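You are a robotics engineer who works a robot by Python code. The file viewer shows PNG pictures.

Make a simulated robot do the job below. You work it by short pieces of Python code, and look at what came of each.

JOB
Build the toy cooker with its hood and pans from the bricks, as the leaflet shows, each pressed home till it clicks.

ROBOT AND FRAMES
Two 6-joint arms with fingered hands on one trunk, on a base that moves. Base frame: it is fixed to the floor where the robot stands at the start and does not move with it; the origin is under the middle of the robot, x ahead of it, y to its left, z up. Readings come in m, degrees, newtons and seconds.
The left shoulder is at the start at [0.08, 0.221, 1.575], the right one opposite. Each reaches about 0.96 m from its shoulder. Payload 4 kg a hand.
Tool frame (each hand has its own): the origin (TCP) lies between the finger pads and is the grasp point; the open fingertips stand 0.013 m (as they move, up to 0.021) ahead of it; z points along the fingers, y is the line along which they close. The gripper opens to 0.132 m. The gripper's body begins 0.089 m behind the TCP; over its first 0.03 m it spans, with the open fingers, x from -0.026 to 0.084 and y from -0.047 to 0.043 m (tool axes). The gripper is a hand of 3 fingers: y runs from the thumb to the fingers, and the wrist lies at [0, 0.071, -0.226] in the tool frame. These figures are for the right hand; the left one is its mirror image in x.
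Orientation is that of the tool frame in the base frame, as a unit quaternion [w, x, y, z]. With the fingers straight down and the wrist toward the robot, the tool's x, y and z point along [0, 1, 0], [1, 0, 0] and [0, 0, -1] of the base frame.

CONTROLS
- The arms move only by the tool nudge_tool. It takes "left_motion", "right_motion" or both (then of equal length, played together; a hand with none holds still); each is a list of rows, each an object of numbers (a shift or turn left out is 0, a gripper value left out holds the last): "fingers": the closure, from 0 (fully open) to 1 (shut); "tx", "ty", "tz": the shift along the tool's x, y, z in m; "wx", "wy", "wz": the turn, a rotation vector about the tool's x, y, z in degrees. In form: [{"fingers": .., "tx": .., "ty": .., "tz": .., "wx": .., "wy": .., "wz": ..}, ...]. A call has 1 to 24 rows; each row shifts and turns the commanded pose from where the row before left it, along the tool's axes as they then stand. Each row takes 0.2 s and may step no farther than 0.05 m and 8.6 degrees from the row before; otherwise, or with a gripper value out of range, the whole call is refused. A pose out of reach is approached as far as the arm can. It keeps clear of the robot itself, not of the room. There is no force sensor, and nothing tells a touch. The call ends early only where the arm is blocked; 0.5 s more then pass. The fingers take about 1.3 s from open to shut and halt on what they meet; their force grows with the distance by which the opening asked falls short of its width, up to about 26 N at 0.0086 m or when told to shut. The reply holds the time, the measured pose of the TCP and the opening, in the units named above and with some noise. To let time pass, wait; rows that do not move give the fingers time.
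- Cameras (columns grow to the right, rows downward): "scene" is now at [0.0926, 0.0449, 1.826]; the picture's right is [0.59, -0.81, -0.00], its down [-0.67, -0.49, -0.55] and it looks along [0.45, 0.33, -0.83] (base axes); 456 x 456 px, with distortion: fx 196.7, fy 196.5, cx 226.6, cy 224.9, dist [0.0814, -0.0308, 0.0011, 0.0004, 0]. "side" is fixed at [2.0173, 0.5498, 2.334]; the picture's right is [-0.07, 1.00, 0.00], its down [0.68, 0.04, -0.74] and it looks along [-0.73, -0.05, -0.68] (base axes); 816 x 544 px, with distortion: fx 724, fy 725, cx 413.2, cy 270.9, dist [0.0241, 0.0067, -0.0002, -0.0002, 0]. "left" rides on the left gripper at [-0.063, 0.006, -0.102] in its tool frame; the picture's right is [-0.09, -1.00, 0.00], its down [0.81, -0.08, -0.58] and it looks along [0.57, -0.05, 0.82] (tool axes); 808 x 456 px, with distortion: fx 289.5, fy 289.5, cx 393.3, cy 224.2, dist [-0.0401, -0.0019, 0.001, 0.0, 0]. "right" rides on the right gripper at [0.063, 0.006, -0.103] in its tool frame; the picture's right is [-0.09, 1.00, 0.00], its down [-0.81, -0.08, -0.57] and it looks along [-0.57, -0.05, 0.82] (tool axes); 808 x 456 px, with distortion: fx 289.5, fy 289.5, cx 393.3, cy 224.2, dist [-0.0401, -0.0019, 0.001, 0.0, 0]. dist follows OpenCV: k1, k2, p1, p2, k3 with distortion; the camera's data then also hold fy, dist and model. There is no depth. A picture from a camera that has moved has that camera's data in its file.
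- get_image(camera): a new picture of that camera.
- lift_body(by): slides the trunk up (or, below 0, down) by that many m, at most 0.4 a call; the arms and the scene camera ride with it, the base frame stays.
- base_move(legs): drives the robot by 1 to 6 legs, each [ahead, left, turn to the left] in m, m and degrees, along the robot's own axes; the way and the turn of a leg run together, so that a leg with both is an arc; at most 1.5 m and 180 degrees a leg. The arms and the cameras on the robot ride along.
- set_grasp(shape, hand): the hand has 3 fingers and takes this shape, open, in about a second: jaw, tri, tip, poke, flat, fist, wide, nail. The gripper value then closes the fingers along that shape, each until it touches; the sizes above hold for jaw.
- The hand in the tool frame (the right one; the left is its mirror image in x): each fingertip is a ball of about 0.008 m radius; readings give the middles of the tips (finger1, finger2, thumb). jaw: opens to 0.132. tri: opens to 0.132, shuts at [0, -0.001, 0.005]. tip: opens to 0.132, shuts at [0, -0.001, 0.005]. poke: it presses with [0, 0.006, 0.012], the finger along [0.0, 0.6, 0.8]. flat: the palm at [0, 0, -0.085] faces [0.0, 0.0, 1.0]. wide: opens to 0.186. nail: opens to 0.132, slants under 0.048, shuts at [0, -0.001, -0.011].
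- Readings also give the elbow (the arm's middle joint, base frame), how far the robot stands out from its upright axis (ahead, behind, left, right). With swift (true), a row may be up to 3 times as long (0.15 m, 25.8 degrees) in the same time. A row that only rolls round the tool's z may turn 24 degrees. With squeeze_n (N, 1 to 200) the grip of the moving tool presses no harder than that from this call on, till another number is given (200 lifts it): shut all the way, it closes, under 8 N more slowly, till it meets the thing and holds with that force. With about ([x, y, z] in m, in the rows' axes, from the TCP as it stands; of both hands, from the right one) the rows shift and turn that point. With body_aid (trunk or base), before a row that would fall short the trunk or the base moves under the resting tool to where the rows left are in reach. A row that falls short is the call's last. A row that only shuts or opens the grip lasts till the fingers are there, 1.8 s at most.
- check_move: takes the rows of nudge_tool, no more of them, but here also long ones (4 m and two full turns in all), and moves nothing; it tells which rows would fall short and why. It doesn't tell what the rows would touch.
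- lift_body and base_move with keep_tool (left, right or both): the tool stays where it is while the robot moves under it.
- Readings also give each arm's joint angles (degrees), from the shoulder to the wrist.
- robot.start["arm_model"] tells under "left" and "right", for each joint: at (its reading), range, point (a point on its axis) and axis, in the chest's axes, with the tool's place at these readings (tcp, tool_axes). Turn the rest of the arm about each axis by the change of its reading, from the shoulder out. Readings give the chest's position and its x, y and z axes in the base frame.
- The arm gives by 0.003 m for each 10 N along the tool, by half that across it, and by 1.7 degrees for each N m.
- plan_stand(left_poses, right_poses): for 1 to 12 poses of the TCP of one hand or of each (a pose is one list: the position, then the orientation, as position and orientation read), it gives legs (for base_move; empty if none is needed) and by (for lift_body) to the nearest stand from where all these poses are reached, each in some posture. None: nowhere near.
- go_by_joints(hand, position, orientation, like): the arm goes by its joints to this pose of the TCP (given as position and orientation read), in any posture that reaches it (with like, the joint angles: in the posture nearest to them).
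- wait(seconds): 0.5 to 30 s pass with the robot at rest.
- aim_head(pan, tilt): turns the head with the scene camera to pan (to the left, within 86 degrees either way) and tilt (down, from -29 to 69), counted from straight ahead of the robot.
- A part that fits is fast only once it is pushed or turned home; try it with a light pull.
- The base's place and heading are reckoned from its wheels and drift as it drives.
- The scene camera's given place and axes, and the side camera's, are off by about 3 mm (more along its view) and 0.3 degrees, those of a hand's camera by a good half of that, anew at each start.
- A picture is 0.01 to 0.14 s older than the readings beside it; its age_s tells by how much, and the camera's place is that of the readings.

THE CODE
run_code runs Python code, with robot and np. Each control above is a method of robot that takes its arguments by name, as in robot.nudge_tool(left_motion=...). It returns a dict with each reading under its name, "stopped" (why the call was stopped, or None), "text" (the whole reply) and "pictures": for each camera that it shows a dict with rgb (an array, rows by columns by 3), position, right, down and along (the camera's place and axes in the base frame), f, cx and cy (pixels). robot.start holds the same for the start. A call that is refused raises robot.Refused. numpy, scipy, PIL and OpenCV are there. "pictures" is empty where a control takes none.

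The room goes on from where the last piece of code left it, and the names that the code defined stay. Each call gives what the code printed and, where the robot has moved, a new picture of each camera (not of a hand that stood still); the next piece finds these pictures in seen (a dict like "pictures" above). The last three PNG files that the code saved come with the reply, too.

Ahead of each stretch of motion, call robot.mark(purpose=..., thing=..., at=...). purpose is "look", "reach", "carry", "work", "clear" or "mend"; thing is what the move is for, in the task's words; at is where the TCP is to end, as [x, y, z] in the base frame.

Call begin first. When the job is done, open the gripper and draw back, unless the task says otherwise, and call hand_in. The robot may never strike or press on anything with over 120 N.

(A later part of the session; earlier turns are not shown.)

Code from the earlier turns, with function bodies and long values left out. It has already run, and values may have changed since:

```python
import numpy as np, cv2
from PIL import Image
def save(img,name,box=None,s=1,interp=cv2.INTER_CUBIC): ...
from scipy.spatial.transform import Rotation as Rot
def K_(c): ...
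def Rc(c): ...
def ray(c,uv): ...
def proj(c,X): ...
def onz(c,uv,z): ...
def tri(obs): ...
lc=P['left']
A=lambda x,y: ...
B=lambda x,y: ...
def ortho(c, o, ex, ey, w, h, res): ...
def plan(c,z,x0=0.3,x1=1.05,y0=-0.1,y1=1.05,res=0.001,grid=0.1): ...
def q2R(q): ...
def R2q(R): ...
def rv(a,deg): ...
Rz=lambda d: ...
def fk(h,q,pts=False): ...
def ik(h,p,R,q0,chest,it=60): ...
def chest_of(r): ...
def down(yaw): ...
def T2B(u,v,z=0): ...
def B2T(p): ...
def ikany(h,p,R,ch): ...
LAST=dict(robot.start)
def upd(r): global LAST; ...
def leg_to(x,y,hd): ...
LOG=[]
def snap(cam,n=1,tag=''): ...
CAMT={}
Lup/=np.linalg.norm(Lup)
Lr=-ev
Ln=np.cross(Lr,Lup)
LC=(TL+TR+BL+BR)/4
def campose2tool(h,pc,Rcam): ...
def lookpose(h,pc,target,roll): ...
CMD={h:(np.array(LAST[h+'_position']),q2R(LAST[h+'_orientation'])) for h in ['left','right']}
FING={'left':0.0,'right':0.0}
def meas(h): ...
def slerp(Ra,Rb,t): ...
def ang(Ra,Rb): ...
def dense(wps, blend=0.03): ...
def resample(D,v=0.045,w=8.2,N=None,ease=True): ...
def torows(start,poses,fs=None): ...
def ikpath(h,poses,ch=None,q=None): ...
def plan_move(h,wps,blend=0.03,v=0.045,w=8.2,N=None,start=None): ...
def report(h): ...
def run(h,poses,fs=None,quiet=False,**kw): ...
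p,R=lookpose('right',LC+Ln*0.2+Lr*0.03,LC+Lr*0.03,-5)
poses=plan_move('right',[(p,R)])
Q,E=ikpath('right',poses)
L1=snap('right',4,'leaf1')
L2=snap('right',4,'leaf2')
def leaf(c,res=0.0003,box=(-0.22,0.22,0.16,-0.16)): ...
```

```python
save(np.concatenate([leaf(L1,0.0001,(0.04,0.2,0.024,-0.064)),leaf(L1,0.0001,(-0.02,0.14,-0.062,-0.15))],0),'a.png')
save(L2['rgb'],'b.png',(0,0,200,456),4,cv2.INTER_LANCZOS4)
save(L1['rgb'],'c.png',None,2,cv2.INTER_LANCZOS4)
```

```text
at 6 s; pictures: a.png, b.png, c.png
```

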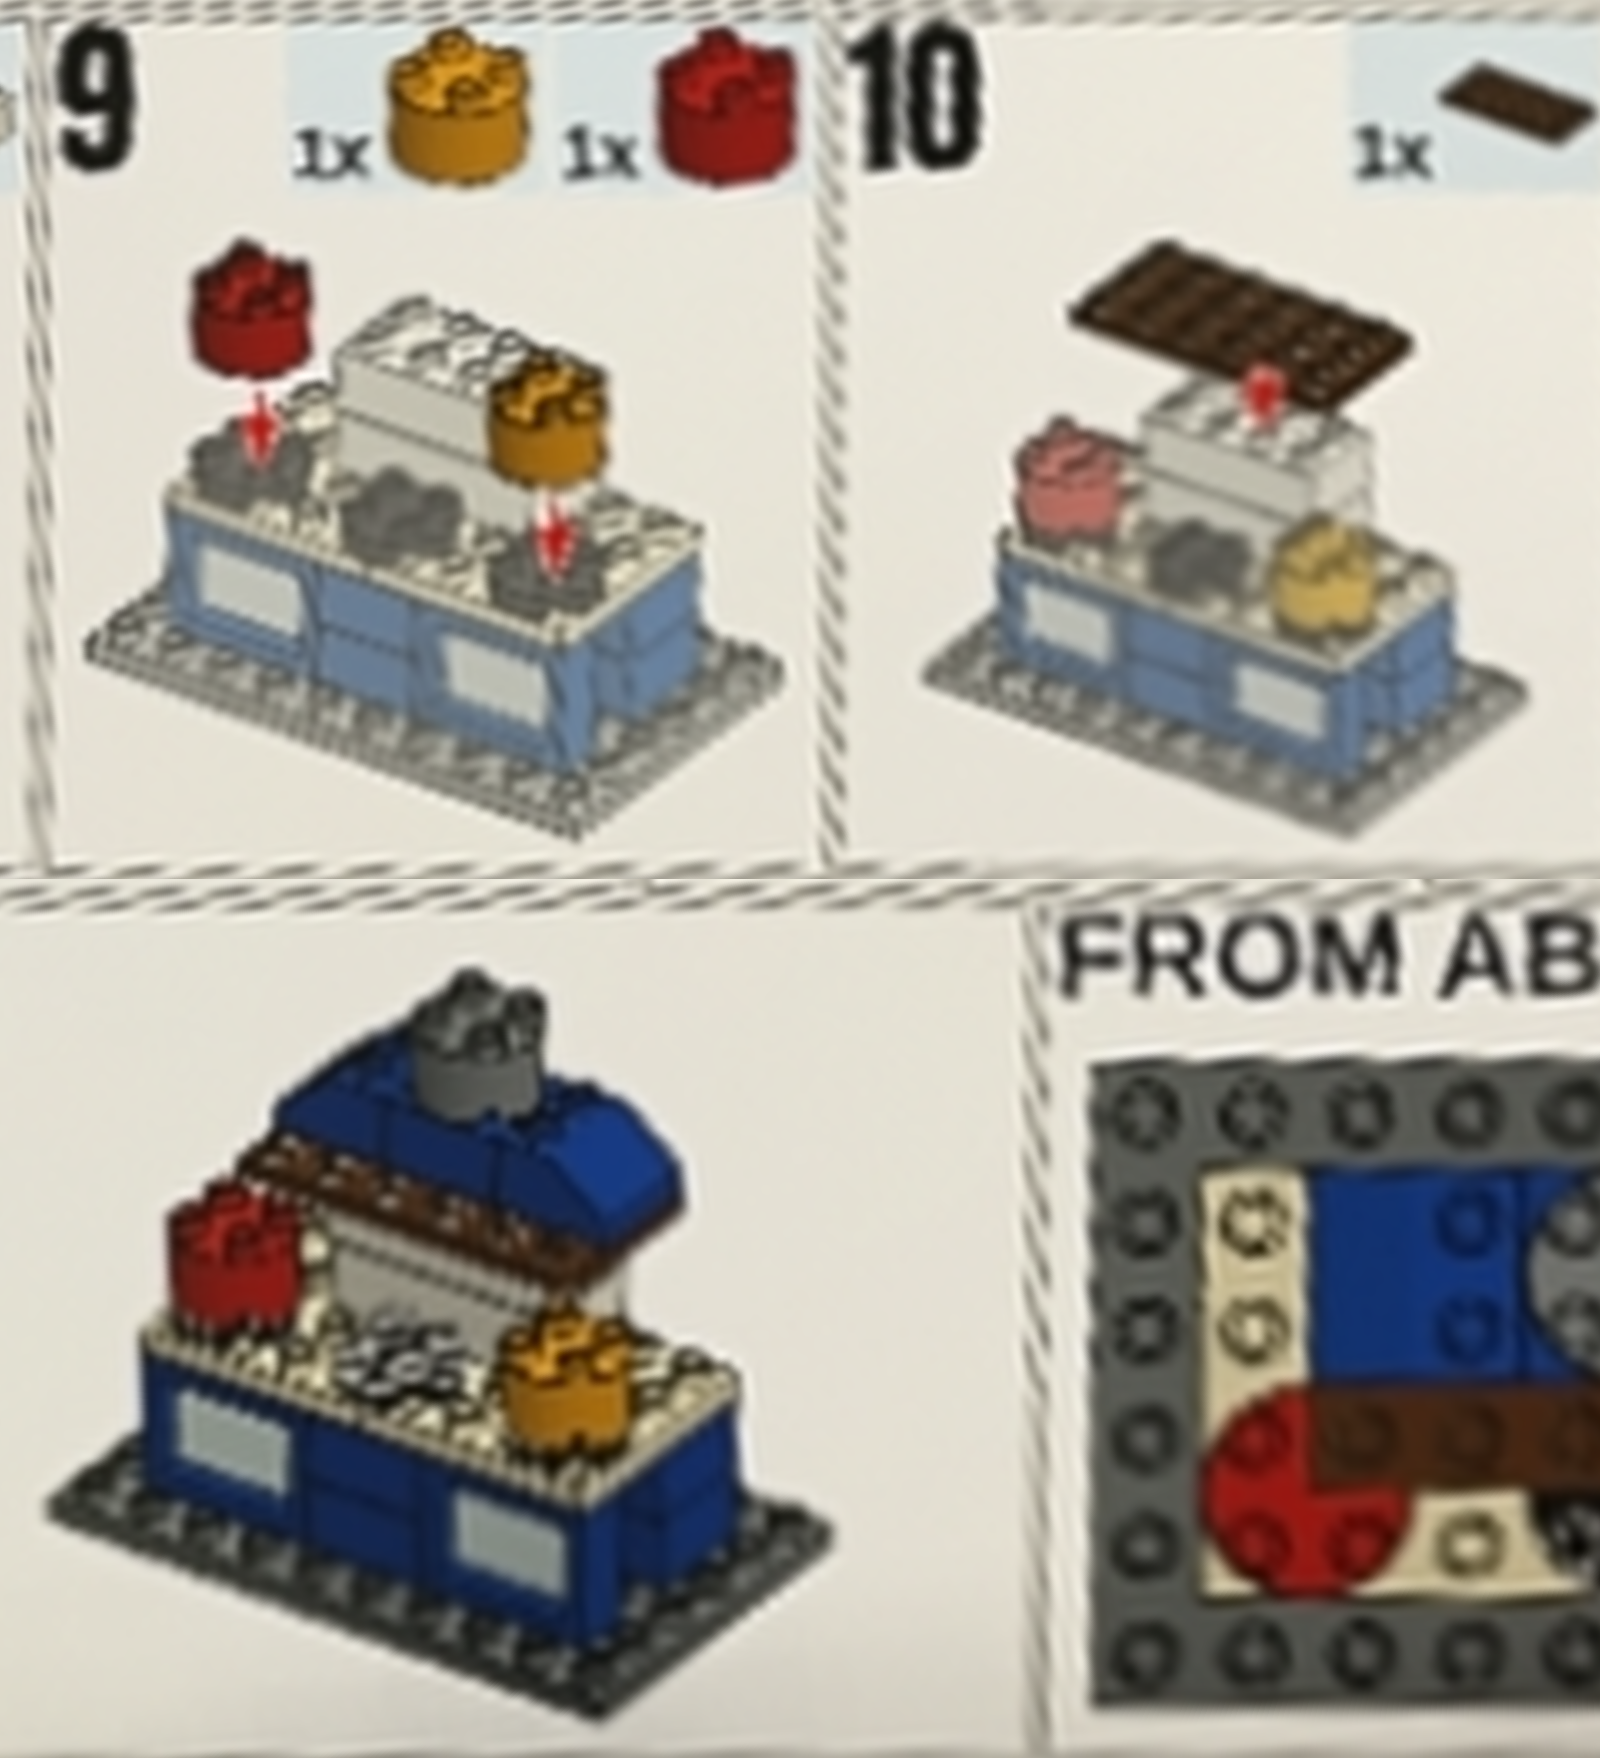

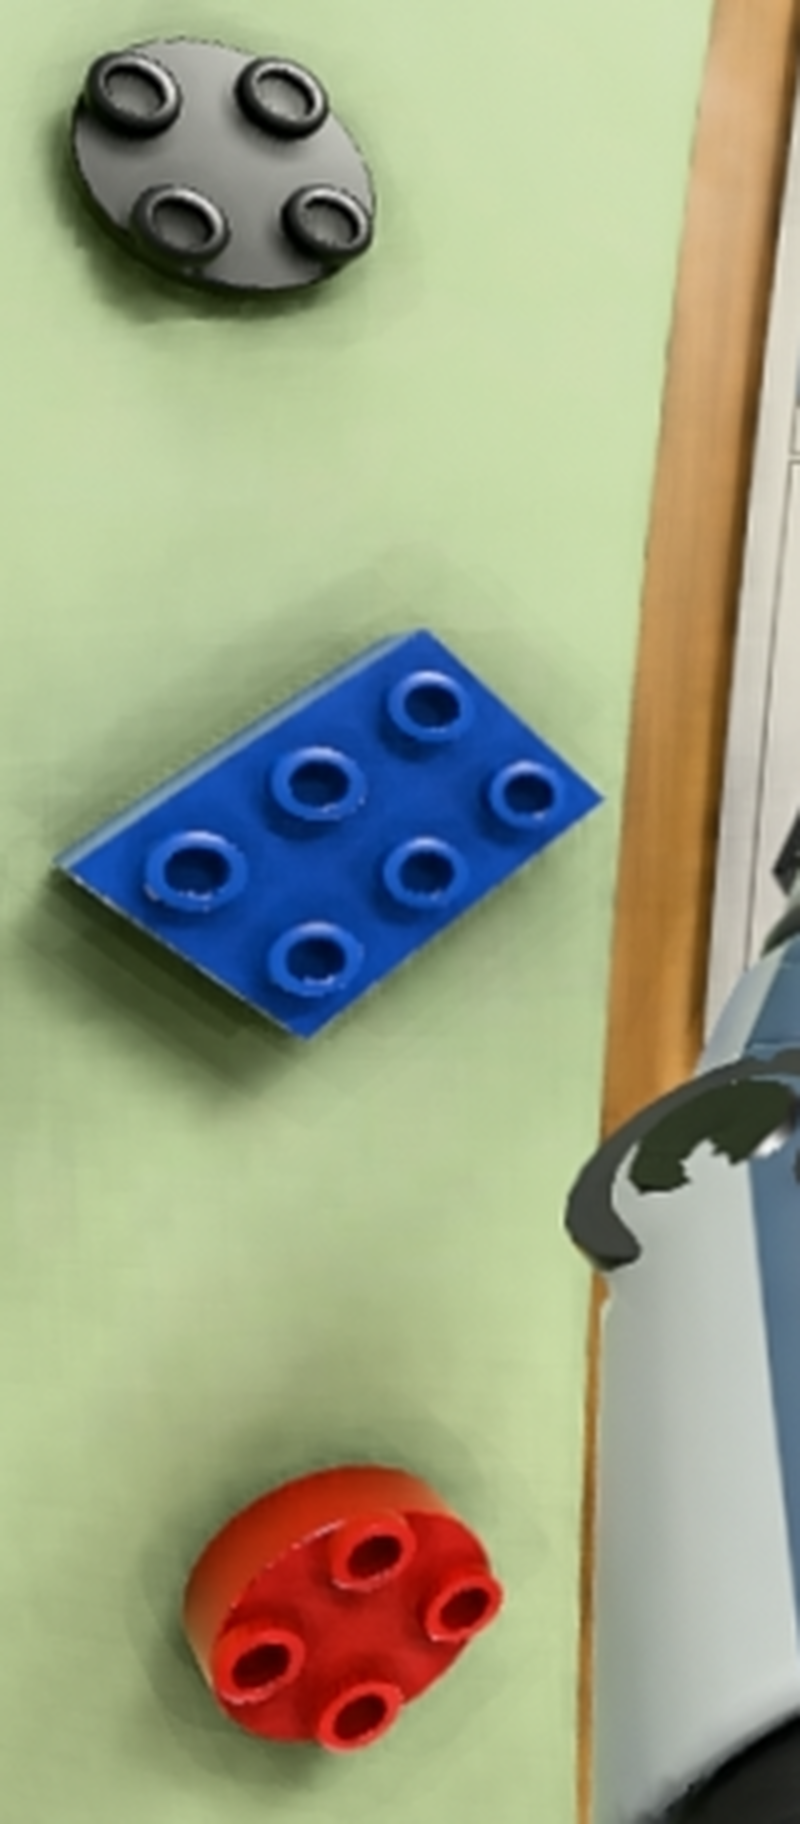

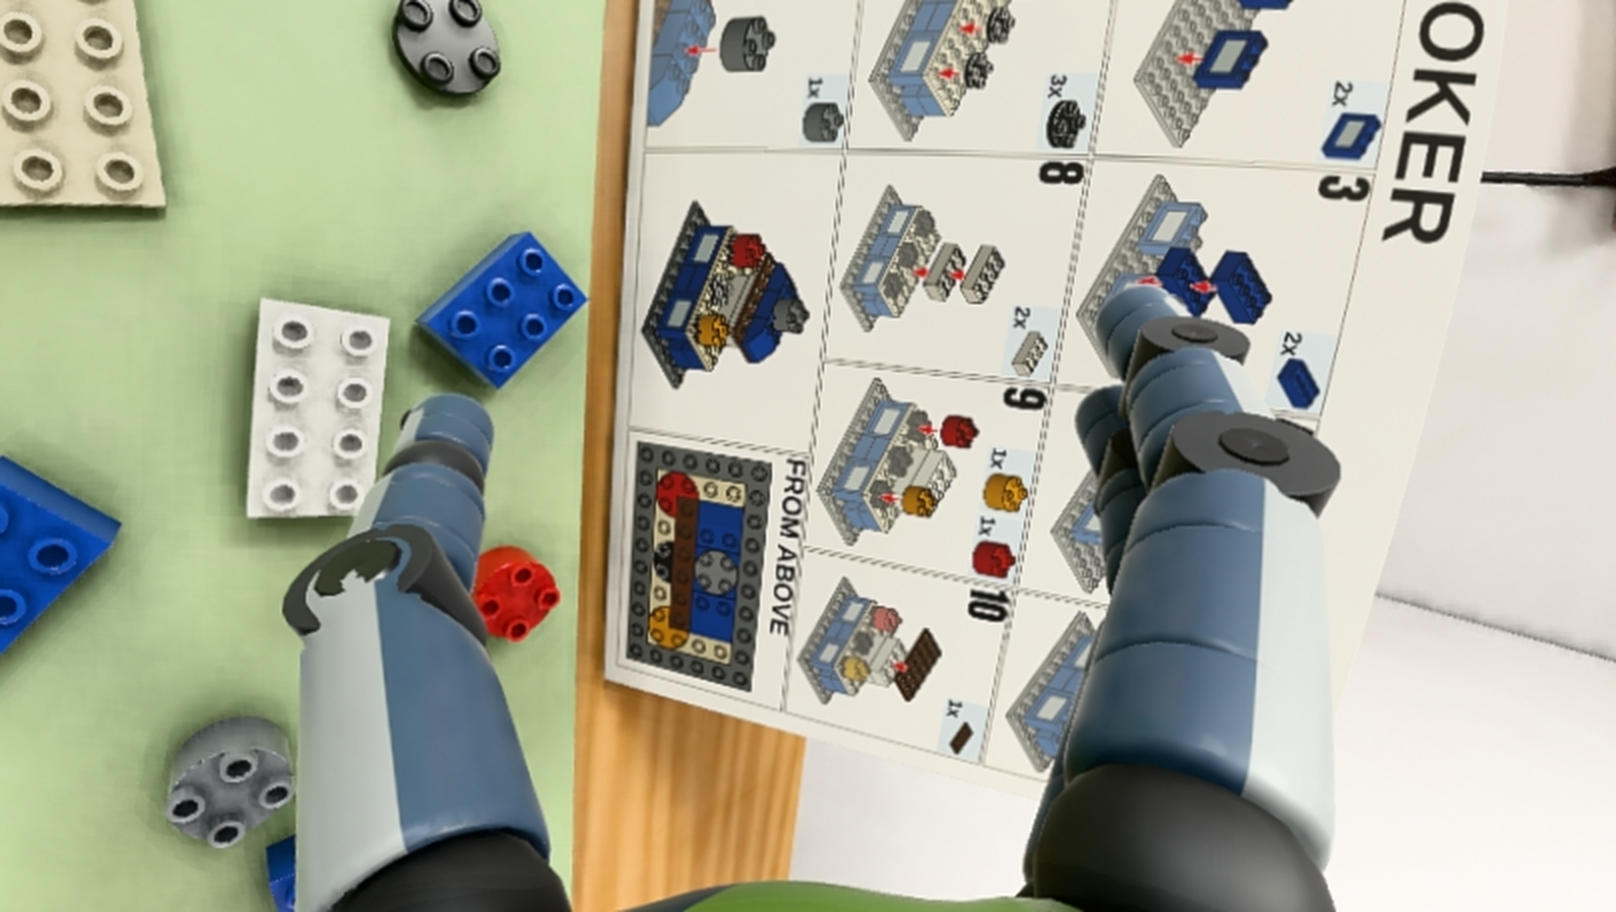

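```python
from scipy.ndimage import map_coordinates, gaussian_filter1d
DIM=dict(P=0.016,H=0.0192,PL=0.0064,BP=0.0064,sr=0.0047,hr=0.003,sh=0.0038,gap=0.0002,lip=0.004,mat=0.894)
class Obj:
    def __init__(s,name,kind,nx,ny,hk,x,y,yaw,z=None):
        s.name=name;s.kind=kind;s.nx=nx;s.ny=ny;s.hk=hk
        s.p=np.array([x,y,DIM['mat'] if z is None else z]);s.R=Rz(yaw);s.state='mat'
    @property
    def yaw(s): return float(np.degrees(np.arctan2(s.R[1,0],s.R[0,0])))
    def h(s,D=None):
        D=D or DIM; return {'B':D['H'],'P':D['PL'],'W':2*D['H'],'BP':D['BP']}[s.hk]
    def half(s,D=None):
        D=D or DIM; return s.nx*D['P']/2-D['gap'],s.ny*D['P']/2-D['gap']
    def studs(s):
        g=[(i-(s.nx-1)/2,j-(s.ny-1)/2) for i in range(s.nx) for j in range(s.ny)]
        if s.kind=='slope': g=[a for a in g if a[0]<0]   # slope falls toward +x
        return g
# a sample point is linear in the dims: coefficient vector over DK
DK=['P','H','PL','BP','sr','hr','sh','gap','lip']
def dv(D=None): D=D or DIM; return np.array([D[k] for k in DK])
def E_(**k):
    v=np.zeros(len(DK))
    for a,b in k.items(): v[DK.index(a)]+=b
    return v
def hE(o): return {'B':E_(H=1),'P':E_(PL=1),'W':E_(H=2),'BP':E_(BP=1)}[o.hk]
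def samples(o,camloc,step=0.002):
    # returns C (n,3,nd), tangent (n,3), type (n) 0 body edge,1 stud outer,2 stud hole, 3 bottom edge
    C=[];T=[];Y=[];d=dv();h=hE(o);Z=E_()
    def seg(a,b,ty=0):
        a=np.array(a);b=np.array(b);t=(b-a)@d;L=np.linalg.norm(t);n=max(2,int(L/step))
        for k in (np.arange(n)+.5)/n:
            if min(k,1-k)*L<0.0009: continue
            C.append(a+(b-a)*k);T.append(t/L);Y.append(ty)
    def circ(cx,cy,r,z,n,ty):
        for t in np.arange(n)*2*np.pi/n:
            C.append(np.array([cx+r*np.cos(t),cy+r*np.sin(t),z]));T.append([-np.sin(t),np.cos(t),0]);Y.append(ty)
    a=E_(P=o.nx/2,gap=-1);b=E_(P=o.ny/2,gap=-1)
    if o.kind in('box','win'):
        cs=[(a,b),(-a,b),(-a,-b),(a,-b)]
        for i in range(4):
            p,q=cs[i],cs[(i+1)%4]
            seg([*p,h],[*q,h]);seg([*p,Z],[*q,Z],3);seg([*p,Z],[*p,h])
    elif o.kind=='slope':
        l=E_(lip=1);prof=[(-a,Z),(a,Z),(a,l),(Z,h),(-a,h)]
        for i in range(5):
            p,q=prof[i],prof[(i+1)%5]
            for y in(b,-b): seg([p[0],y,p[1]],[q[0],y,q[1]],3 if i==0 else 0)
            seg([p[0],b,p[1]],[p[0],-b,p[1]],3 if i<2 else 0)
    else:
        circ(Z,Z,a,h,48,0);circ(Z,Z,a,Z,48,3)
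        rr=np.hypot(*camloc[:2]);r=a@d
        if rr>r*1.05:
            for sg in(1,-1):
                t=np.arctan2(camloc[1],camloc[0])+sg*np.arccos(r/rr)
                seg([a*np.cos(t),a*np.sin(t),Z],[a*np.cos(t),a*np.sin(t),h])
    for i,j in o.studs():
        circ(E_(P=i),E_(P=j),E_(sr=1),h+E_(sh=1),12,1);circ(E_(P=i),E_(P=j),E_(hr=1),h+E_(sh=1),10,2)
    return np.array(C),np.array(T,float),np.array(Y)
def _slab(o,d,planes):
    t0=np.zeros(len(d));t1=np.ones(len(d))*1e3
    for n,c in planes:
        n=np.array(n,float);den=d@n;num=c-o@n
        with np.errstate(divide='ignore',invalid='ignore'): t=num/den
        t1=np.where(den>1e-12,np.minimum(t1,t),t1);t0=np.where(den<-1e-12,np.maximum(t0,t),t0)
        t1=np.where((np.abs(den)<=1e-12)&(num<0),-1,t1)
    return t0,t1
def _cyl(o,d,c,r,z0,z1):
    t0,t1=_slab(o,d,[((0,0,1),z1),((0,0,-1),-z0)])
    oo=o[:2]-c;A_=(d[:,:2]**2).sum(1)+1e-15;B_=d[:,:2]@oo;C_=oo@oo-r*r;D_=B_*B_-A_*C_
    s=np.sqrt(np.maximum(D_,0));t0=np.maximum(t0,(-B_-s)/A_);t1=np.minimum(t1,(-B_+s)/A_)
    return np.where((D_>0)&(t0<t1),t0,np.inf)
def hit(ob,cp,d,sh=0.00015,studs=True):
    o=ob.R.T@(cp-ob.p);d=d@ob.R;a,b=ob.half();h=ob.h();res=np.full(len(d),np.inf)
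    t0,t1=_slab(o,d,[((1,0,0),a+.001),((-1,0,0),a+.001),((0,1,0),b+.001),((0,-1,0),b+.001),((0,0,1),h+DIM['sh']),((0,0,-1),0)])
    m=t0<t1
    if not m.any(): return res
    d=d[m]
    if ob.kind=='round': t=_cyl(o,d,np.zeros(2),a-sh,sh,h-sh)
    else:
        pl=[((1,0,0),a-sh),((-1,0,0),a-sh),((0,1,0),b-sh),((0,-1,0),b-sh),((0,0,1),h-sh),((0,0,-1),-sh)]
        if ob.kind=='slope':
            n=np.array([h-DIM['lip'],0,a]);n/=np.linalg.norm(n);pl.append((n,n[2]*h-sh))
        t0,t1=_slab(o,d,pl);t=np.where(t0<t1,t0,np.inf)
    if studs:
        for i,j in ob.studs(): t=np.minimum(t,_cyl(o,d,np.array([i,j])*DIM['P'],DIM['sr']-sh,h,h+DIM['sh']-sh))
    res[m]=t;return res
def prep(c):
    if 'f32' not in c: c['f32']=c['rgb'].astype(np.float32)
    return c['f32']
def visible_pts(c,o,objs,types=(0,1,2,3),step=0.002,pad=0.0):
    C,T,Y=samples(o,o.R.T@(c['position']-o.p),step)
    m=np.isin(Y,types);C,T,Y=C[m],T[m],Y[m]
    X=(C@dv())@o.R.T+o.p;uv=proj(c,X);H,W=c['rgb'].shape[:2]
    m=(uv[:,0]>3)&(uv[:,0]<W-4)&(uv[:,1]>3)&(uv[:,1]<H-4)
    if c.get('mask') is not None:
        m&=~c['mask'][np.clip(uv[:,1].round().astype(int),0,H-1),np.clip(uv[:,0].round().astype(int),0,W-1)]
    C,T,Y,X,uv=C[m],T[m],Y[m],X[m],uv[m]
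    if len(X)==0: return C,T,Y,X,uv
    d=X-c['position'];L=np.linalg.norm(d,axis=1);d/=L[:,None];m=np.ones(len(X),bool)
    for ob in objs:
        if np.linalg.norm(ob.p-o.p)>0.25: continue
        m&=hit(ob,c['position'],d,sh=0.00015 if ob is o else -pad)>L-0.0002
    return C[m],T[m],Y[m],X[m],uv[m]
def match(c,o,objs,w,types=(0,1,2,3),step=0.002,thr=4,pad=0.0005):
    C,T,Y,X,uv=visible_pts(c,o,objs,types,step,pad)
    if len(X)==0: return None
    t=proj(c,X+(T@o.R.T)*1e-4)-uv;tl=np.linalg.norm(t,axis=1);t/=tl[:,None]+1e-12;n=np.c_[-t[:,1],t[:,0]]
    s=np.arange(-w-1.5,w+1.51,0.25);im=prep(c);prof=0
    for k in(-0.7,0,0.7):
        g=(uv[:,None,:]+s[None,:,None]*n[:,None,:]+k*t[:,None,:]).astype(np.float32)
        prof=prof+cv2.remap(im,g[...,0],g[...,1],cv2.INTER_CUBIC,borderMode=cv2.BORDER_REPLICATE)/3
    G=np.linalg.norm(gaussian_filter1d(prof,2.0,axis=1,order=1,mode='nearest'),axis=2)*4
    pk=np.zeros_like(G);pk[:,1:-1]=np.where((G[:,1:-1]>=G[:,:-2])&(G[:,1:-1]>G[:,2:]),G[:,1:-1],0)
    pk[:,np.abs(s)>w]=0
    i=np.argmax(np.sqrt(pk)*np.exp(-0.5*(s/(0.8*w))**2),axis=1);ar=np.arange(len(i));g=pk[ar,i];i=np.clip(i,1,len(s)-2)
    a,b,cc=G[ar,i-1],G[ar,i],G[ar,i+1];off=s[i]+0.25*0.5*(a-cc)/np.where(np.abs(a-2*b+cc)>1e-9,a-2*b+cc,-1)
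    m=g>thr
    return dict(C=C[m],Y=Y[m],n=n[m],q=(uv+off[:,None]*n)[m],w=np.clip(g[m]/25,0.2,1)**0.5*np.array([1,0.6,0.7,0.6])[Y[m]],tot=len(X))
def draw(c,objs,name,which=None,box=None,s=4,allobjs=None,types=(0,1,2,3),gamma=1.0,ret=False):
    pts=[visible_pts(c,o,allobjs or objs,types,0.0015)[4] for o in (which or objs)]
    pts=np.concatenate([p for p in pts if len(p)]) if any(len(p) for p in pts) else np.zeros((0,2))
    H,W=c['rgb'].shape[:2]
    if box is None: box=(max(0,int(pts[:,0].min()-20)),max(0,int(pts[:,1].min()-20)),min(W,int(pts[:,0].max()+20)),min(H,int(pts[:,1].max()+20)))
    if s is None: s=max(1,min(8,int(min(1500/(box[2]-box[0]),1100/(box[3]-box[1])))))
    im=c['rgb'][box[1]:box[3],box[0]:box[2]]
    if gamma!=1: im=(255*(im/255.)**gamma).astype(np.uint8)
    im=cv2.resize(im,None,fx=s,fy=s,interpolation=cv2.INTER_CUBIC)
    for u,v in pts: cv2.circle(im,(int(round(((u-box[0]+.5)*s-.5)*16)),int(round(((v-box[1]+.5)*s-.5)*16))),16 if s<4 else 22,(255,0,255),-1,cv2.LINE_AA,4)
    if ret: return im
    Image.fromarray(im).save(name)
O={}
def add(*a): O[a[0]]=Obj(*a)
add('plate','box',10,6,'BP',0.645,0.157,14)
add('slopeR','slope',2,2,'B',0.61,0.052,180);add('b1','box',3,2,'B',0.715,0.082,-7)
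add('pan1','round',2,2,'P',0.838,0.145,0);add('pan2','round',2,2,'P',0.835,0.233,0);add('pan3','round',2,2,'P',0.738,0.567,0)
add('b2','box',3,2,'B',0.76,0.262,105);add('grey','round',2,2,'B',0.725,0.315,0);add('red','round',2,2,'B',0.80,0.382,0)
add('wh1','box',4,2,'B',0.572,0.322,9);add('b3','box',3,2,'B',0.662,0.383,55);add('wh2','box',4,2,'B',0.727,0.438,95);add('b4','box',3,2,'B',0.775,0.487,50)
add('cream1','box',4,4,'P',0.645,0.507,17);add('cream2','box',4,4,'P',0.461,0.689,4)
add('win1','win',3,1,'W',0.715,0.637,55);add('win2','win',3,1,'W',0.51,0.603,-10)
add('L1','box',4,2,'B',0.635,0.65,110);add('L2','box',4,2,'B',0.588,0.866,13);add('b22','box',2,2,'B',0.582,0.594,-20)
add('yel','round',2,2,'B',0.65,0.728,0);add('brown','box',6,3,'P',0.541,0.786,-2);add('slopeL','slope',2,2,'B',0.633,0.819,-15)
OL=list(O.values())
V0=LOG[0]
draw(V0,OL,'a.png',box=(0,0,808,456),s=2);draw(L1,OL,'b.png',box=(0,0,404,456),s=2);draw(lc,OL,'c.png',box=(0,0,500,400),s=2)
```

```text
at 6 s; pictures: a.png, b.png, c.png
```

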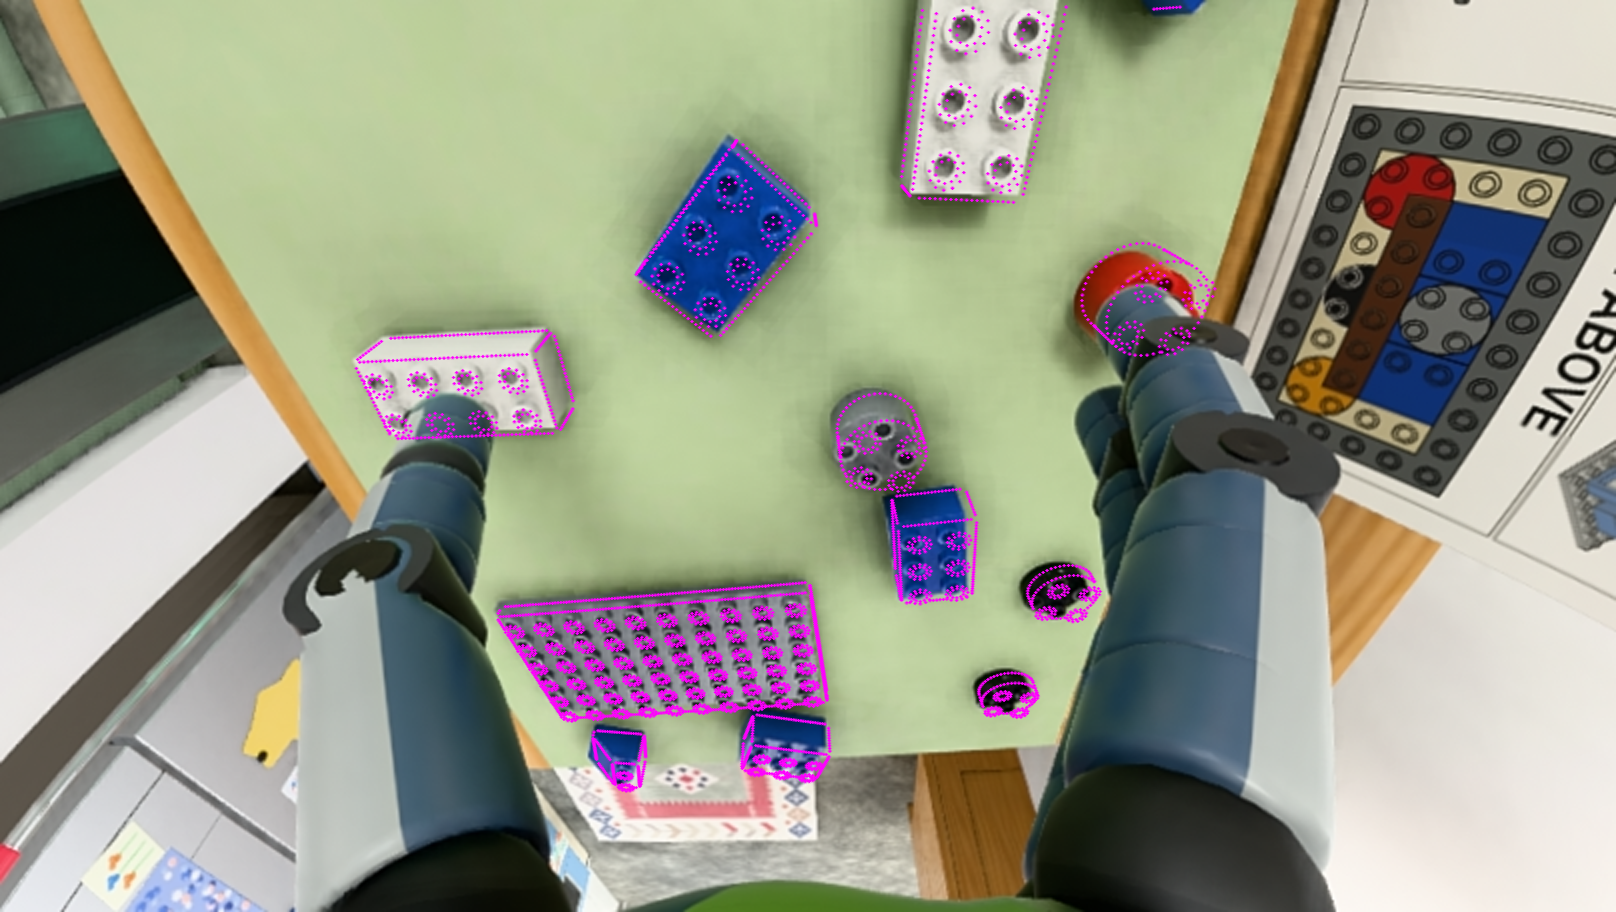

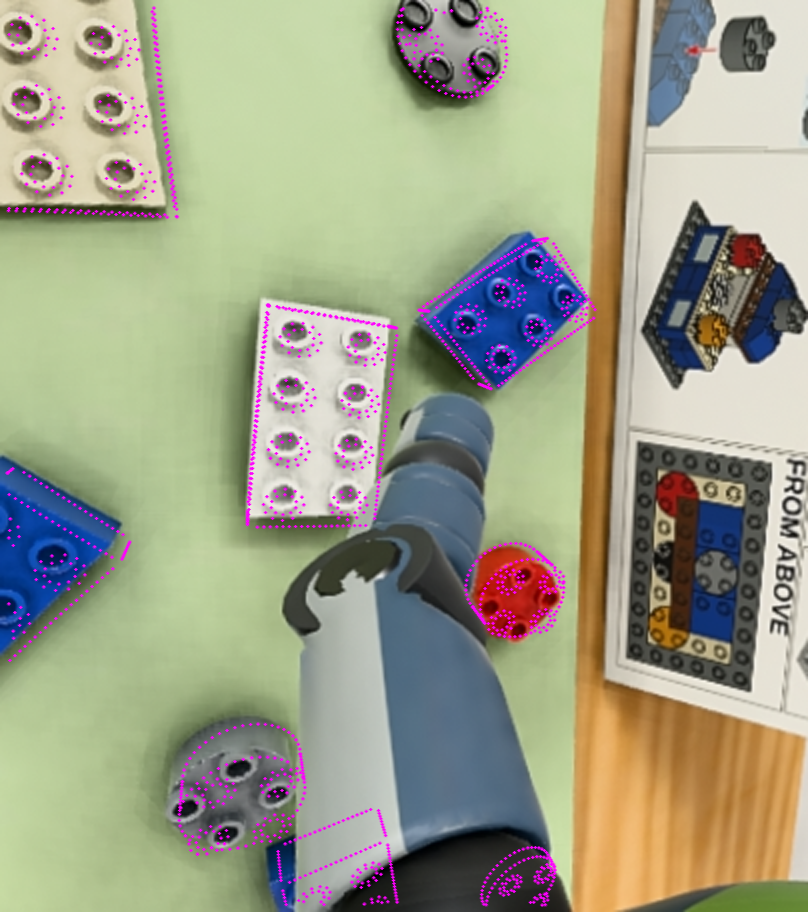

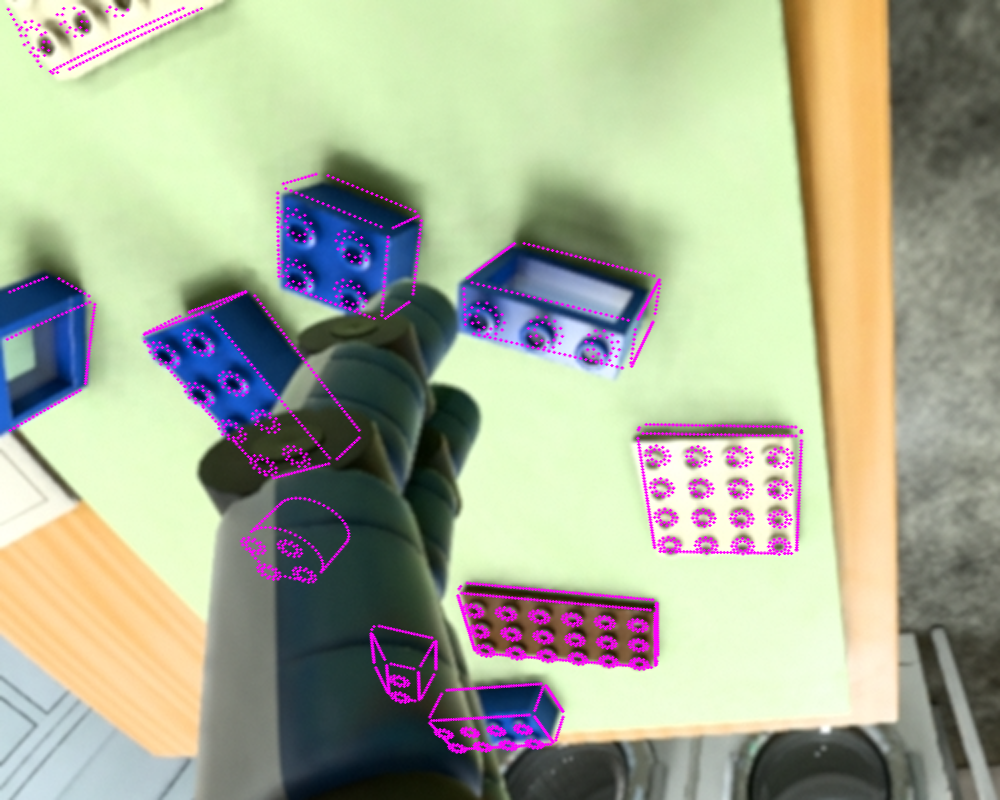

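```python
def toolcam(h):
    c=dict(robot.start['pictures'][h]); c['position']=CAMT[h][0]; Rm=CAMT[h][1]; c['right'],c['down'],c['along']=Rm.T; return c
def onx(c,uv,x):
    d=ray(c,uv);t=(x-c['position'][0])/d[:,0];return c['position']+d*t[:,None]
tc=toolcam('right')
print('tips',proj(tc,LAST['right_fingertips']))
print('distal disc',onx(tc,[(596,167),(568,166),(624,172)],0.021),'mid disc',onx(tc,[(627,222),(585,217),(669,238)],0.023))
print('base',onx(tc,[(590,430),(515,430),(666,430)],0.012))
print('thumb',onx(tc,[(215,232),(193,228),(240,235)],0.0),onx(tc,[(180,283)],0.011),onx(tc,[(215,440),(150,440),(283,440)],0))
save(V0['rgb'],'a.png',(120,120,700,456),2.6,cv2.INTER_LANCZOS4)
save(snap('side',4)['rgb'],'b.png',(540,160,640,290),8,cv2.INTER_LANCZOS4)
save(LOG[-1]['rgb'],'c.png',(340,220,470,350),8,cv2.INTER_LANCZOS4)
```

```text
tips [[574.7084 158.2901]
 [562.6247 211.3714]
 [225.6869 216.2785]]
distal disc [[ 0.021   0.0649 -0.0194]
 [ 0.021   0.0572 -0.0173]
 [ 0.021   0.0708 -0.024 ]] mid disc [[ 0.023   0.0532 -0.0509]
 [ 0.023   0.0455 -0.0479]
 [ 0.023   0.0578 -0.0572]]
base [[ 0.012   0.0297 -0.0857]
 [ 0.012   0.0189 -0.085 ]
 [ 0.012   0.0406 -0.0867]]
thumb [[ 0.     -0.0737 -0.0079]
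 [ 0.     -0.0861 -0.0035]
 [ 0.     -0.0612 -0.0114]] [[ 0.011  -0.0576 -0.0479]] [[ 0.     -0.0356 -0.0813]
 [ 0.     -0.0499 -0.0815]
 [ 0.     -0.0217 -0.0813]]
at 6 s; pictures: a.png, b.png, c.png
```

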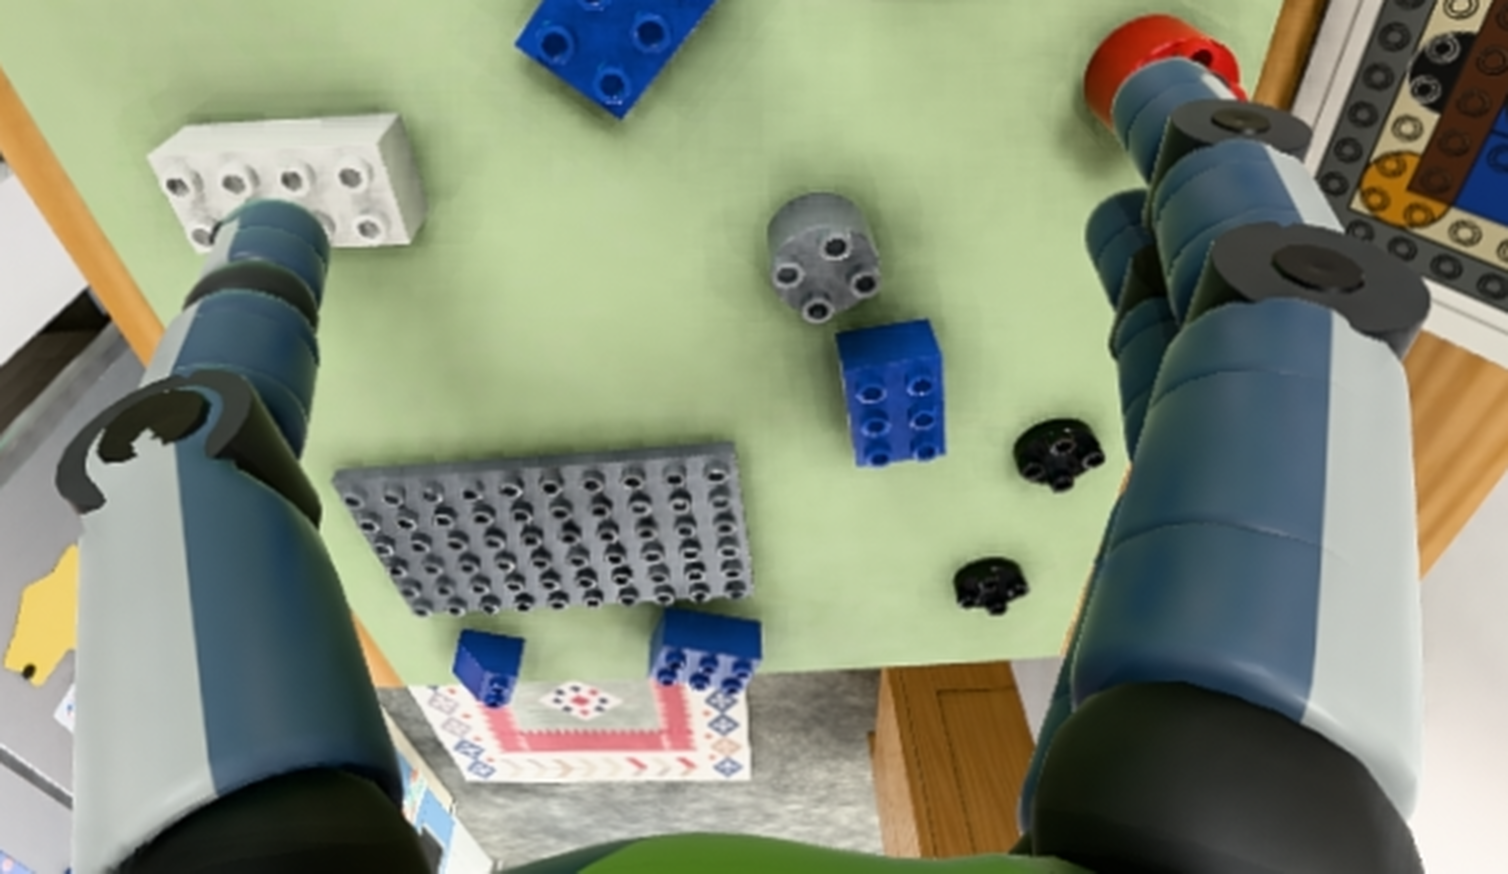

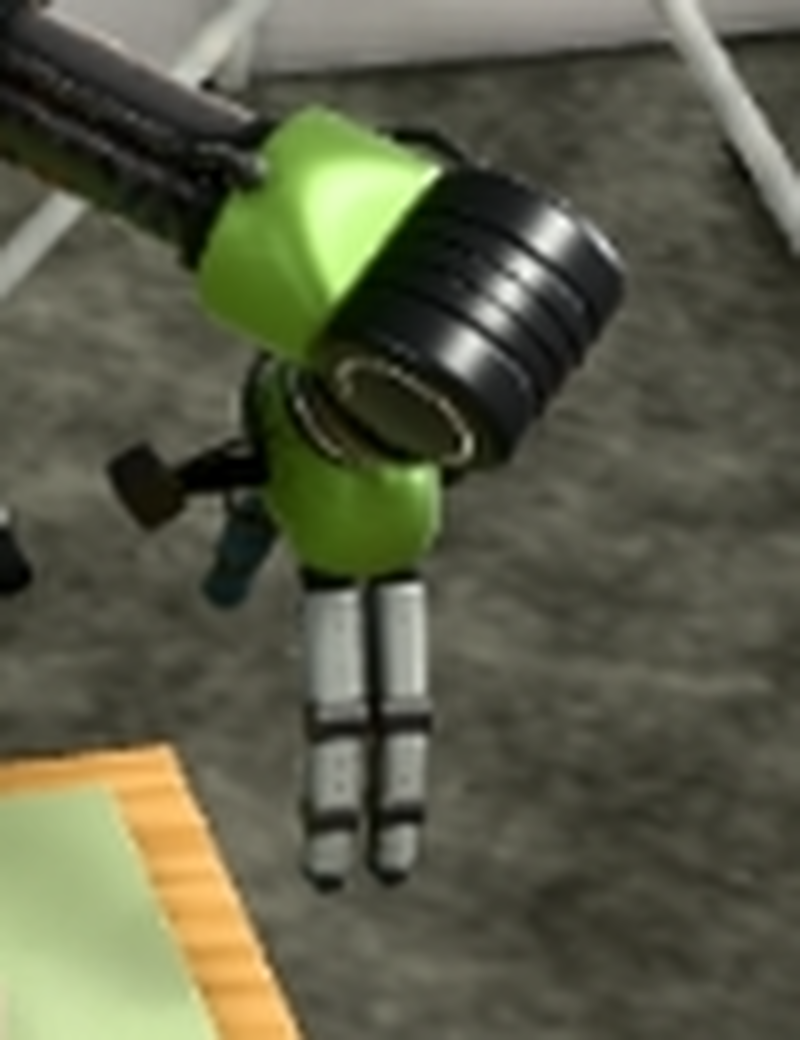

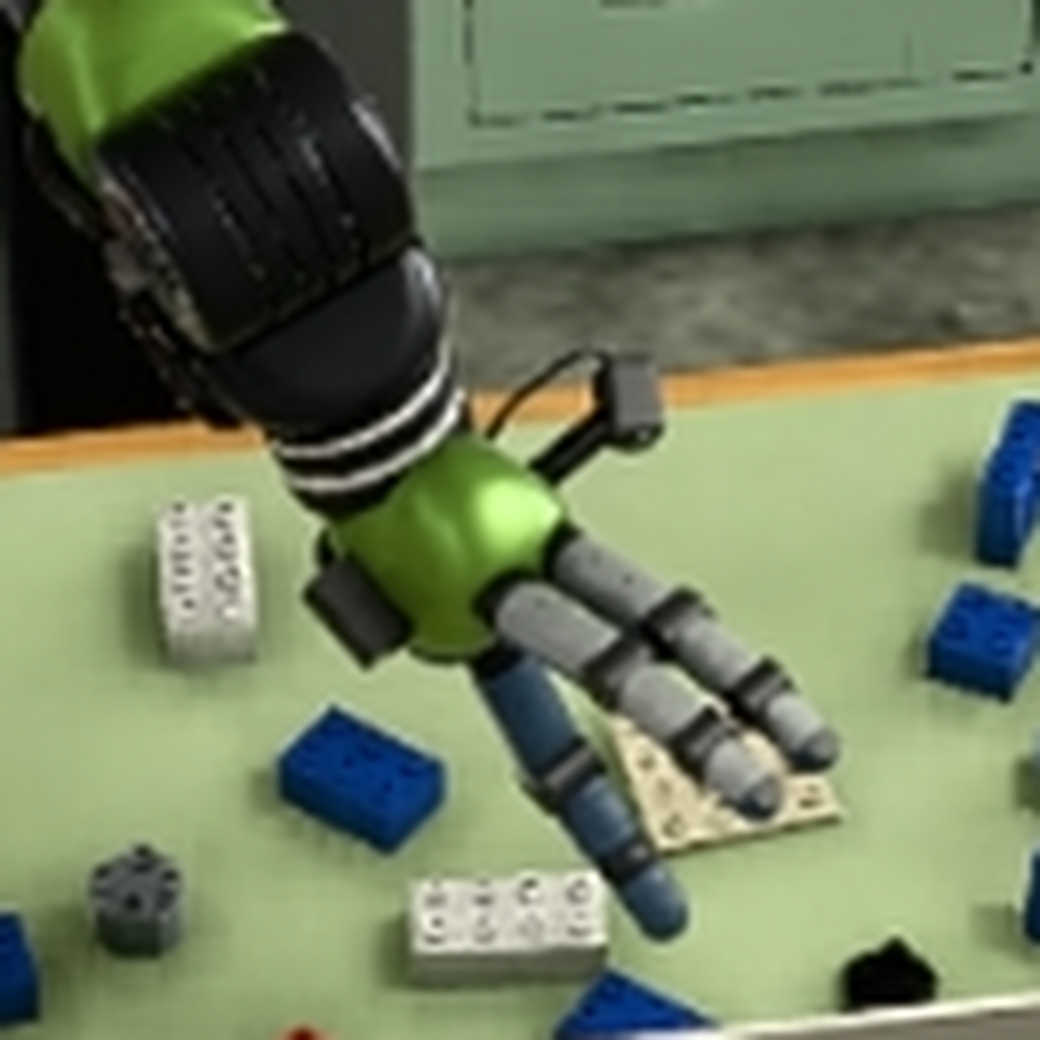

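```python
HE={k:np.zeros(6) for k in ['left','right','side','scene']}
HES={'left':[.002]*3+[.003]*3,'right':[.002]*3+[.003]*3,'side':[.004]*3+[.006]*3,'scene':[.004]*3+[.006]*3}
def ex(w): return Rot.from_rotvec(w).as_matrix()
def initview(c,cam,sig=(0.0008,0.002)):
    if 'p0' not in c:
        c['cam']=cam;c['p0']=np.array(c['position']);c['R0']=Rc(c);c['dl']=np.zeros(6);c['sig']=np.array([sig[0]]*3+[sig[1]]*3)
    applyview(c);return c
def applyview(c):
    e=HE[c['cam']]+c['dl'];c['position']=c['p0']+c['R0']@e[:3];R=c['R0']@ex(e[3:]);c['right'],c['down'],c['along']=R.T
def toolcam(h):
    c=dict(robot.start['pictures'][h]);c.pop('mask',None);e=HE[h];c['position']=CAMT[h][0]+CAMT[h][1]@e[:3];c['right'],c['down'],c['along']=(CAMT[h][1]@ex(e[3:])).T;return c
def chain(tip,thumb):
    s=-1 if thumb else 1; y=tip[1]*s;x=tip[0];k=np.clip((0.074-y)/0.066,0,1)
    xb=0 if thumb else np.sign(x)*0.012
    pts=[np.array(tip),np.array([x*.75+xb*.25,s*(y-0.007+0.012*k),tip[2]-0.023]),np.array([(x+xb)/2,s*(0.055-0.02*k),-0.048]),np.array([xb,s*0.03,-0.088])]
    return pts,np.array([0.0085,0.0105,0.0125,0.0125])+(0.001 if thumb else 0)
def fmask(h,tips,pad=0.0008):
    tc=toolcam(h);m=np.zeros((456,808),np.uint8)
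    sph=np.array([[np.cos(a)*np.cos(b),np.sin(a)*np.cos(b),np.sin(b)] for a in np.arange(16)*np.pi/8 for b in np.linspace(-1.4,1.4,9)])
    for i,t in enumerate(tips):
        pts,rs=chain(t,i==2)
        for j in range(3):
            uv=proj(tc,np.r_[pts[j]+sph*(rs[j]+pad),pts[j+1]+sph*(rs[j+1]+pad)]);uv=uv[uv[:,0]>-5000]
            cv2.fillConvexPoly(m,cv2.convexHull(uv.round().astype(np.int32)),1)
    m[436:,250:520]=1
    return m>0
def sk(v):
    M=np.zeros(v.shape[:-1]+(3,3));M[...,0,1]=-v[...,2];M[...,0,2]=v[...,1];M[...,1,0]=v[...,2];M[...,1,2]=-v[...,0];M[...,2,0]=-v[...,1];M[...,2,1]=v[...,0];return M
DIM0=dict(DIM);DSIG=dict(P=1e-6,H=0.001,PL=0.002,BP=0.002,sr=0.0005,hr=0.0005,sh=0.001,gap=0.0003,lip=0.003)
def root(o): return getattr(o,'parent',None) or o
def sync_children(objs):
    for o in objs:
        if getattr(o,'parent',None): o.p=o.parent.p+o.parent.R@o.lp;o.R=o.parent.R@o.lR
def solve(pairs,objs,ws=(6,4,2.5,2,1.5),fviews=(),fhe=(),fdims=False,fmat=False,fobjs=None,types=(0,1,2,3),px=1.0,verbose=True,step=0.002,thr=4):
    # pairs: list of (view,[objs]); fobjs: dict obj -> (mean_p,mean_R,sig6,axes) or None for 'on the mat'
    idx={};n=0
    def al(k,m):
        nonlocal n; idx[k]=slice(n,n+m);n+=m
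    for c in fviews: al(('v',id(c)),6)
    for h in fhe: al(('he',h),6)
    if fdims: al('d',len(DK))
    if fmat: al('m',1)
    for o in fobjs: al(('o',o.name),6)
    for w in ws:
        M=[(c,o,match(c,o,c.get('objs',objs),w,types if w<5 else tuple(t for t in types if t!=1),step,thr)) for c,os in pairs for o in os]
        M=[m for m in M if m[2] is not None and len(m[2]['q'])>0]
        for it in range(3):
            Hh=np.zeros((n,n));g=np.zeros(n);stats=[]
            for c,o,m in M:
                Xl=m['C']@dv();X=Xl@o.R.T+o.p;uv=proj(c,X);r=((uv-m['q'])*m['n']).sum(1)
                JX=np.stack([((proj(c,X+1e-6*e)-uv)*m['n']).sum(1)/1e-6 for e in np.eye(3)],1)
                R=Rc(c);Jc=JX@R;Xc=(X-c['position'])@R;Jv=np.c_[-Jc,np.einsum('ni,nij->nj',Jc,sk(Xc))]
                J=np.zeros((len(r),n));ro=o if ('o',o.name) in idx else root(o)
                if ('v',id(c)) in idx: J[:,idx[('v',id(c))]]=Jv
                if ('he',c['cam']) in idx: J[:,idx[('he',c['cam'])]]=Jv
                if fdims: J[:,idx['d']]=np.einsum('ni,nij->nj',JX@o.R,m['C'])
                if ('o',ro.name) in idx: J[:,idx[('o',ro.name)]]=np.c_[JX,-np.einsum('ni,nij->nj',JX,sk(X-ro.p))]
                k=max(0.5,w*0.3);W=m['w']**2/(1+(r/k)**2)**1.5/px**2
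                Hh+=J.T@(J*W[:,None]);g+=J.T@(W*r);stats.append((c.get('tag',c['cam']),o.name,len(r),m['tot'],float(np.median(np.abs(r)))))
            def prior(sl,val,sig,Jm=None):
                J=np.zeros((len(val),n));J[:,sl]=np.eye(len(val)) if Jm is None else Jm
                return J,np.array(val,float),np.array(sig,float)
            PR=[]
            for c in fviews: PR.append(prior(idx[('v',id(c))],c['dl'],c['sig']))
            for h in fhe: PR.append(prior(idx[('he',h)],HE[h],HES[h]))
            if fdims: PR.append(prior(idx['d'],dv()-dv(DIM0),[DSIG[k] for k in DK]))
            if fmat: PR.append(prior(idx['m'],[DIM['mat']-0.894],[0.01]))
            for o,sp in fobjs.items():
                sl=idx[('o',o.name)]
                if sp is None:
                    tz=np.cross([0,0,1],o.R[:,2]);J,val,sig=prior(sl,[0,0,o.p[2]-DIM['mat'],tz[0],tz[1],0],[.01,.01,1e-5,1e-4,1e-4,.3])
                    if fmat: J[2,idx['m']]=-1
                    PR.append((J,val,sig))
                else:
                    mp,mR,sig,ax=sp;Jm=np.zeros((6,6));Jm[:3,:3]=ax.T;Jm[3:,3:]=ax.T
                    PR.append(prior(sl,Jm@np.r_[o.p-mp,Rot.from_matrix(o.R@mR.T).as_rotvec()],sig,Jm))
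            for J,val,sig in PR: Hh+=J.T@(J/sig[:,None]**2);g+=J.T@(val/sig**2)
            d=-np.linalg.solve(Hh,g)
            for c in fviews: c['dl']+=d[idx[('v',id(c))]]
            for h in fhe: HE[h]+=d[idx[('he',h)]]
            if fdims:
                for k,x in zip(DK,d[idx['d']]): DIM[k]+=x
            if fmat: DIM['mat']+=d[idx['m']][0]
            for o in fobjs: x=d[idx[('o',o.name)]];o.p=o.p+x[:3];o.R=ex(x[3:])@o.R
            sync_children([o for o in objs if o not in fobjs])
            for c,_ in pairs: applyview(c)
    if verbose: print(' '.join('%s/%s:%d/%d %.2f |'%s for s in stats))
    Cv=np.linalg.inv(Hh);return {k:np.sqrt(np.diag(Cv)[s]) for k,s in idx.items()}
def stud_yaw(c,o,objs):
    best=None;y0=o.yaw
    for y in range(0,90,3):
        o.R=Rz(y);m=match(c,o,objs,1.5,(1,2),thr=1)
        sc_=0 if m is None else (m['w']**2).sum()/max(m['tot'],1)
        if best is None or sc_>best[0]: best=(sc_,y)
    o.R=Rz(best[1]);return best
for c_ in (V0,L1,L2): initview(c_,'right');c_['mask']=fmask('right',LAST['right_fingertips'])
SD=initview(LOG[-1],'side',(1e-5,1e-5));SD['tag']='side'
V0['tag']='V0'
names={id(V0):['wh1','b3','wh2','grey','b2','plate','pan1','pan2','b1','slopeR'],id(L1):['cream1','pan3','wh2','b4','b3','red','grey'],id(L2):['pan3','b4','red']}
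pairs=[(c_,[O[n] for n in names[id(c_)]]) for c_ in (V0,L1,L2)]
fo={O[n]:None for v in names.values() for n in v}
solve(pairs,OL,ws=(10,7,5,3),fobjs=fo,types=(0,3))
for n,c_ in [('grey',L1),('red',L2),('pan3',L2),('pan1',V0),('pan2',V0)]: print(n,stud_yaw(c_,O[n],OL))
s=solve(pairs,OL,ws=(4,3,2.5,2,2,1.5,1.5),fviews=[V0,L1,L2],fhe=['right'],fdims=True,fmat=True,fobjs=fo)
print({k:round(v*1000,2) for k,v in DIM.items()},s['d']*1000,s['m']*1000);print(HE['right']*1000,s[('he','right')]*1000);print([c_['dl']*1000 for c_ in (V0,L1,L2)])
draw(V0,OL,'a.png',box=(160,0,580,410),s=3);draw(L1,OL,'b.png',box=(0,0,304,456),s=3)
im=V0['rgb'].copy();im[V0['mask']]//=2;save(im,'c.png')
```

```text
V0/wh1:138/143 0.44 | V0/b3:115/115 0.93 | V0/wh2:87/87 0.40 | V0/grey:81/82 0.97 | V0/b2:135/135 0.45 | V0/plate:272/274 0.30 | V0/pan1:69/69 0.53 | V0/pan2:44/46 0.33 | V0/b1:126/126 0.34 | V0/slopeR:106/106 0.37 | leaf1/cream1:83/83 0.57 | leaf1/pan3:57/58 0.67 | leaf1/wh2:148/148 0.37 | leaf1/b4:133/141 1.37 | leaf1/b3:51/51 0.59 | leaf1/red:30/35 1.64 | leaf1/grey:57/57 0.97 | leaf2/pan3:68/68 0.77 | leaf2/b4:140/141 0.94 | leaf2/red:81/81 0.67 |
grey (np.float64(0.3569535834962876), 42)
red (np.float64(0.3764281368524635), 54)
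pan3 (np.float64(0.3667932167656531), 39)
pan1 (np.float64(0.3885136855435762), 75)
pan2 (np.float64(0.40535342429507304), 66)
V0/wh1:243/257 0.17 | V0/b3:273/273 0.14 | V0/wh2:221/221 0.21 | V0/grey:166/169 0.15 | V0/b2:264/266 0.22 | V0/plate:1215/1453 0.62 | V0/pan1:140/146 0.37 | V0/pan2:108/113 0.27 | V0/b1:255/258 0.30 | V0/slopeR:149/151 0.16 | leaf1/cream1:206/206 0.23 | leaf1/pan3:122/123 0.44 | leaf1/wh2:315/315 0.19 | leaf1/b4:267/273 0.16 | leaf1/b3:83/83 0.24 | leaf1/red:67/69 0.23 | leaf1/grey:134/135 0.18 | leaf2/pan3:142/152 0.35 | leaf2/b4:272/273 0.20 | leaf2/red:166/168 0.19 |
{'P': np.float64(16.0), 'H': np.float64(18.78), 'PL': np.float64(5.71), 'BP': np.float64(6.67), 'sr': np.float64(4.62), 'hr': np.float64(2.86), 'sh': np.float64(4.18), 'gap': np.float64(0.33), 'lip': np.float64(6.15), 'mat': np.float64(892.24)} [0.001  0.2215 0.355  0.3577 0.0403 0.0351 0.1101 0.0434 0.8011] [1.2525]
[ 0.7481 -0.1171 -1.6344  0.187   4.651   0.3745] [1.1021 1.5121 0.9249 1.6639 1.872  2.0001]
[array([-0.1272, -0.4097, -0.3058,  0.5195,  0.4146, -0.054 ]), array([ 0.343 ,  0.1653,  0.8972, -0.1782,  2.1001,  0.3972]), array([-0.096 ,  0.2256, -0.8529, -0.2582, -0.4476, -0.1767])]
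at 6 s; pictures: a.png, b.png, c.png
```

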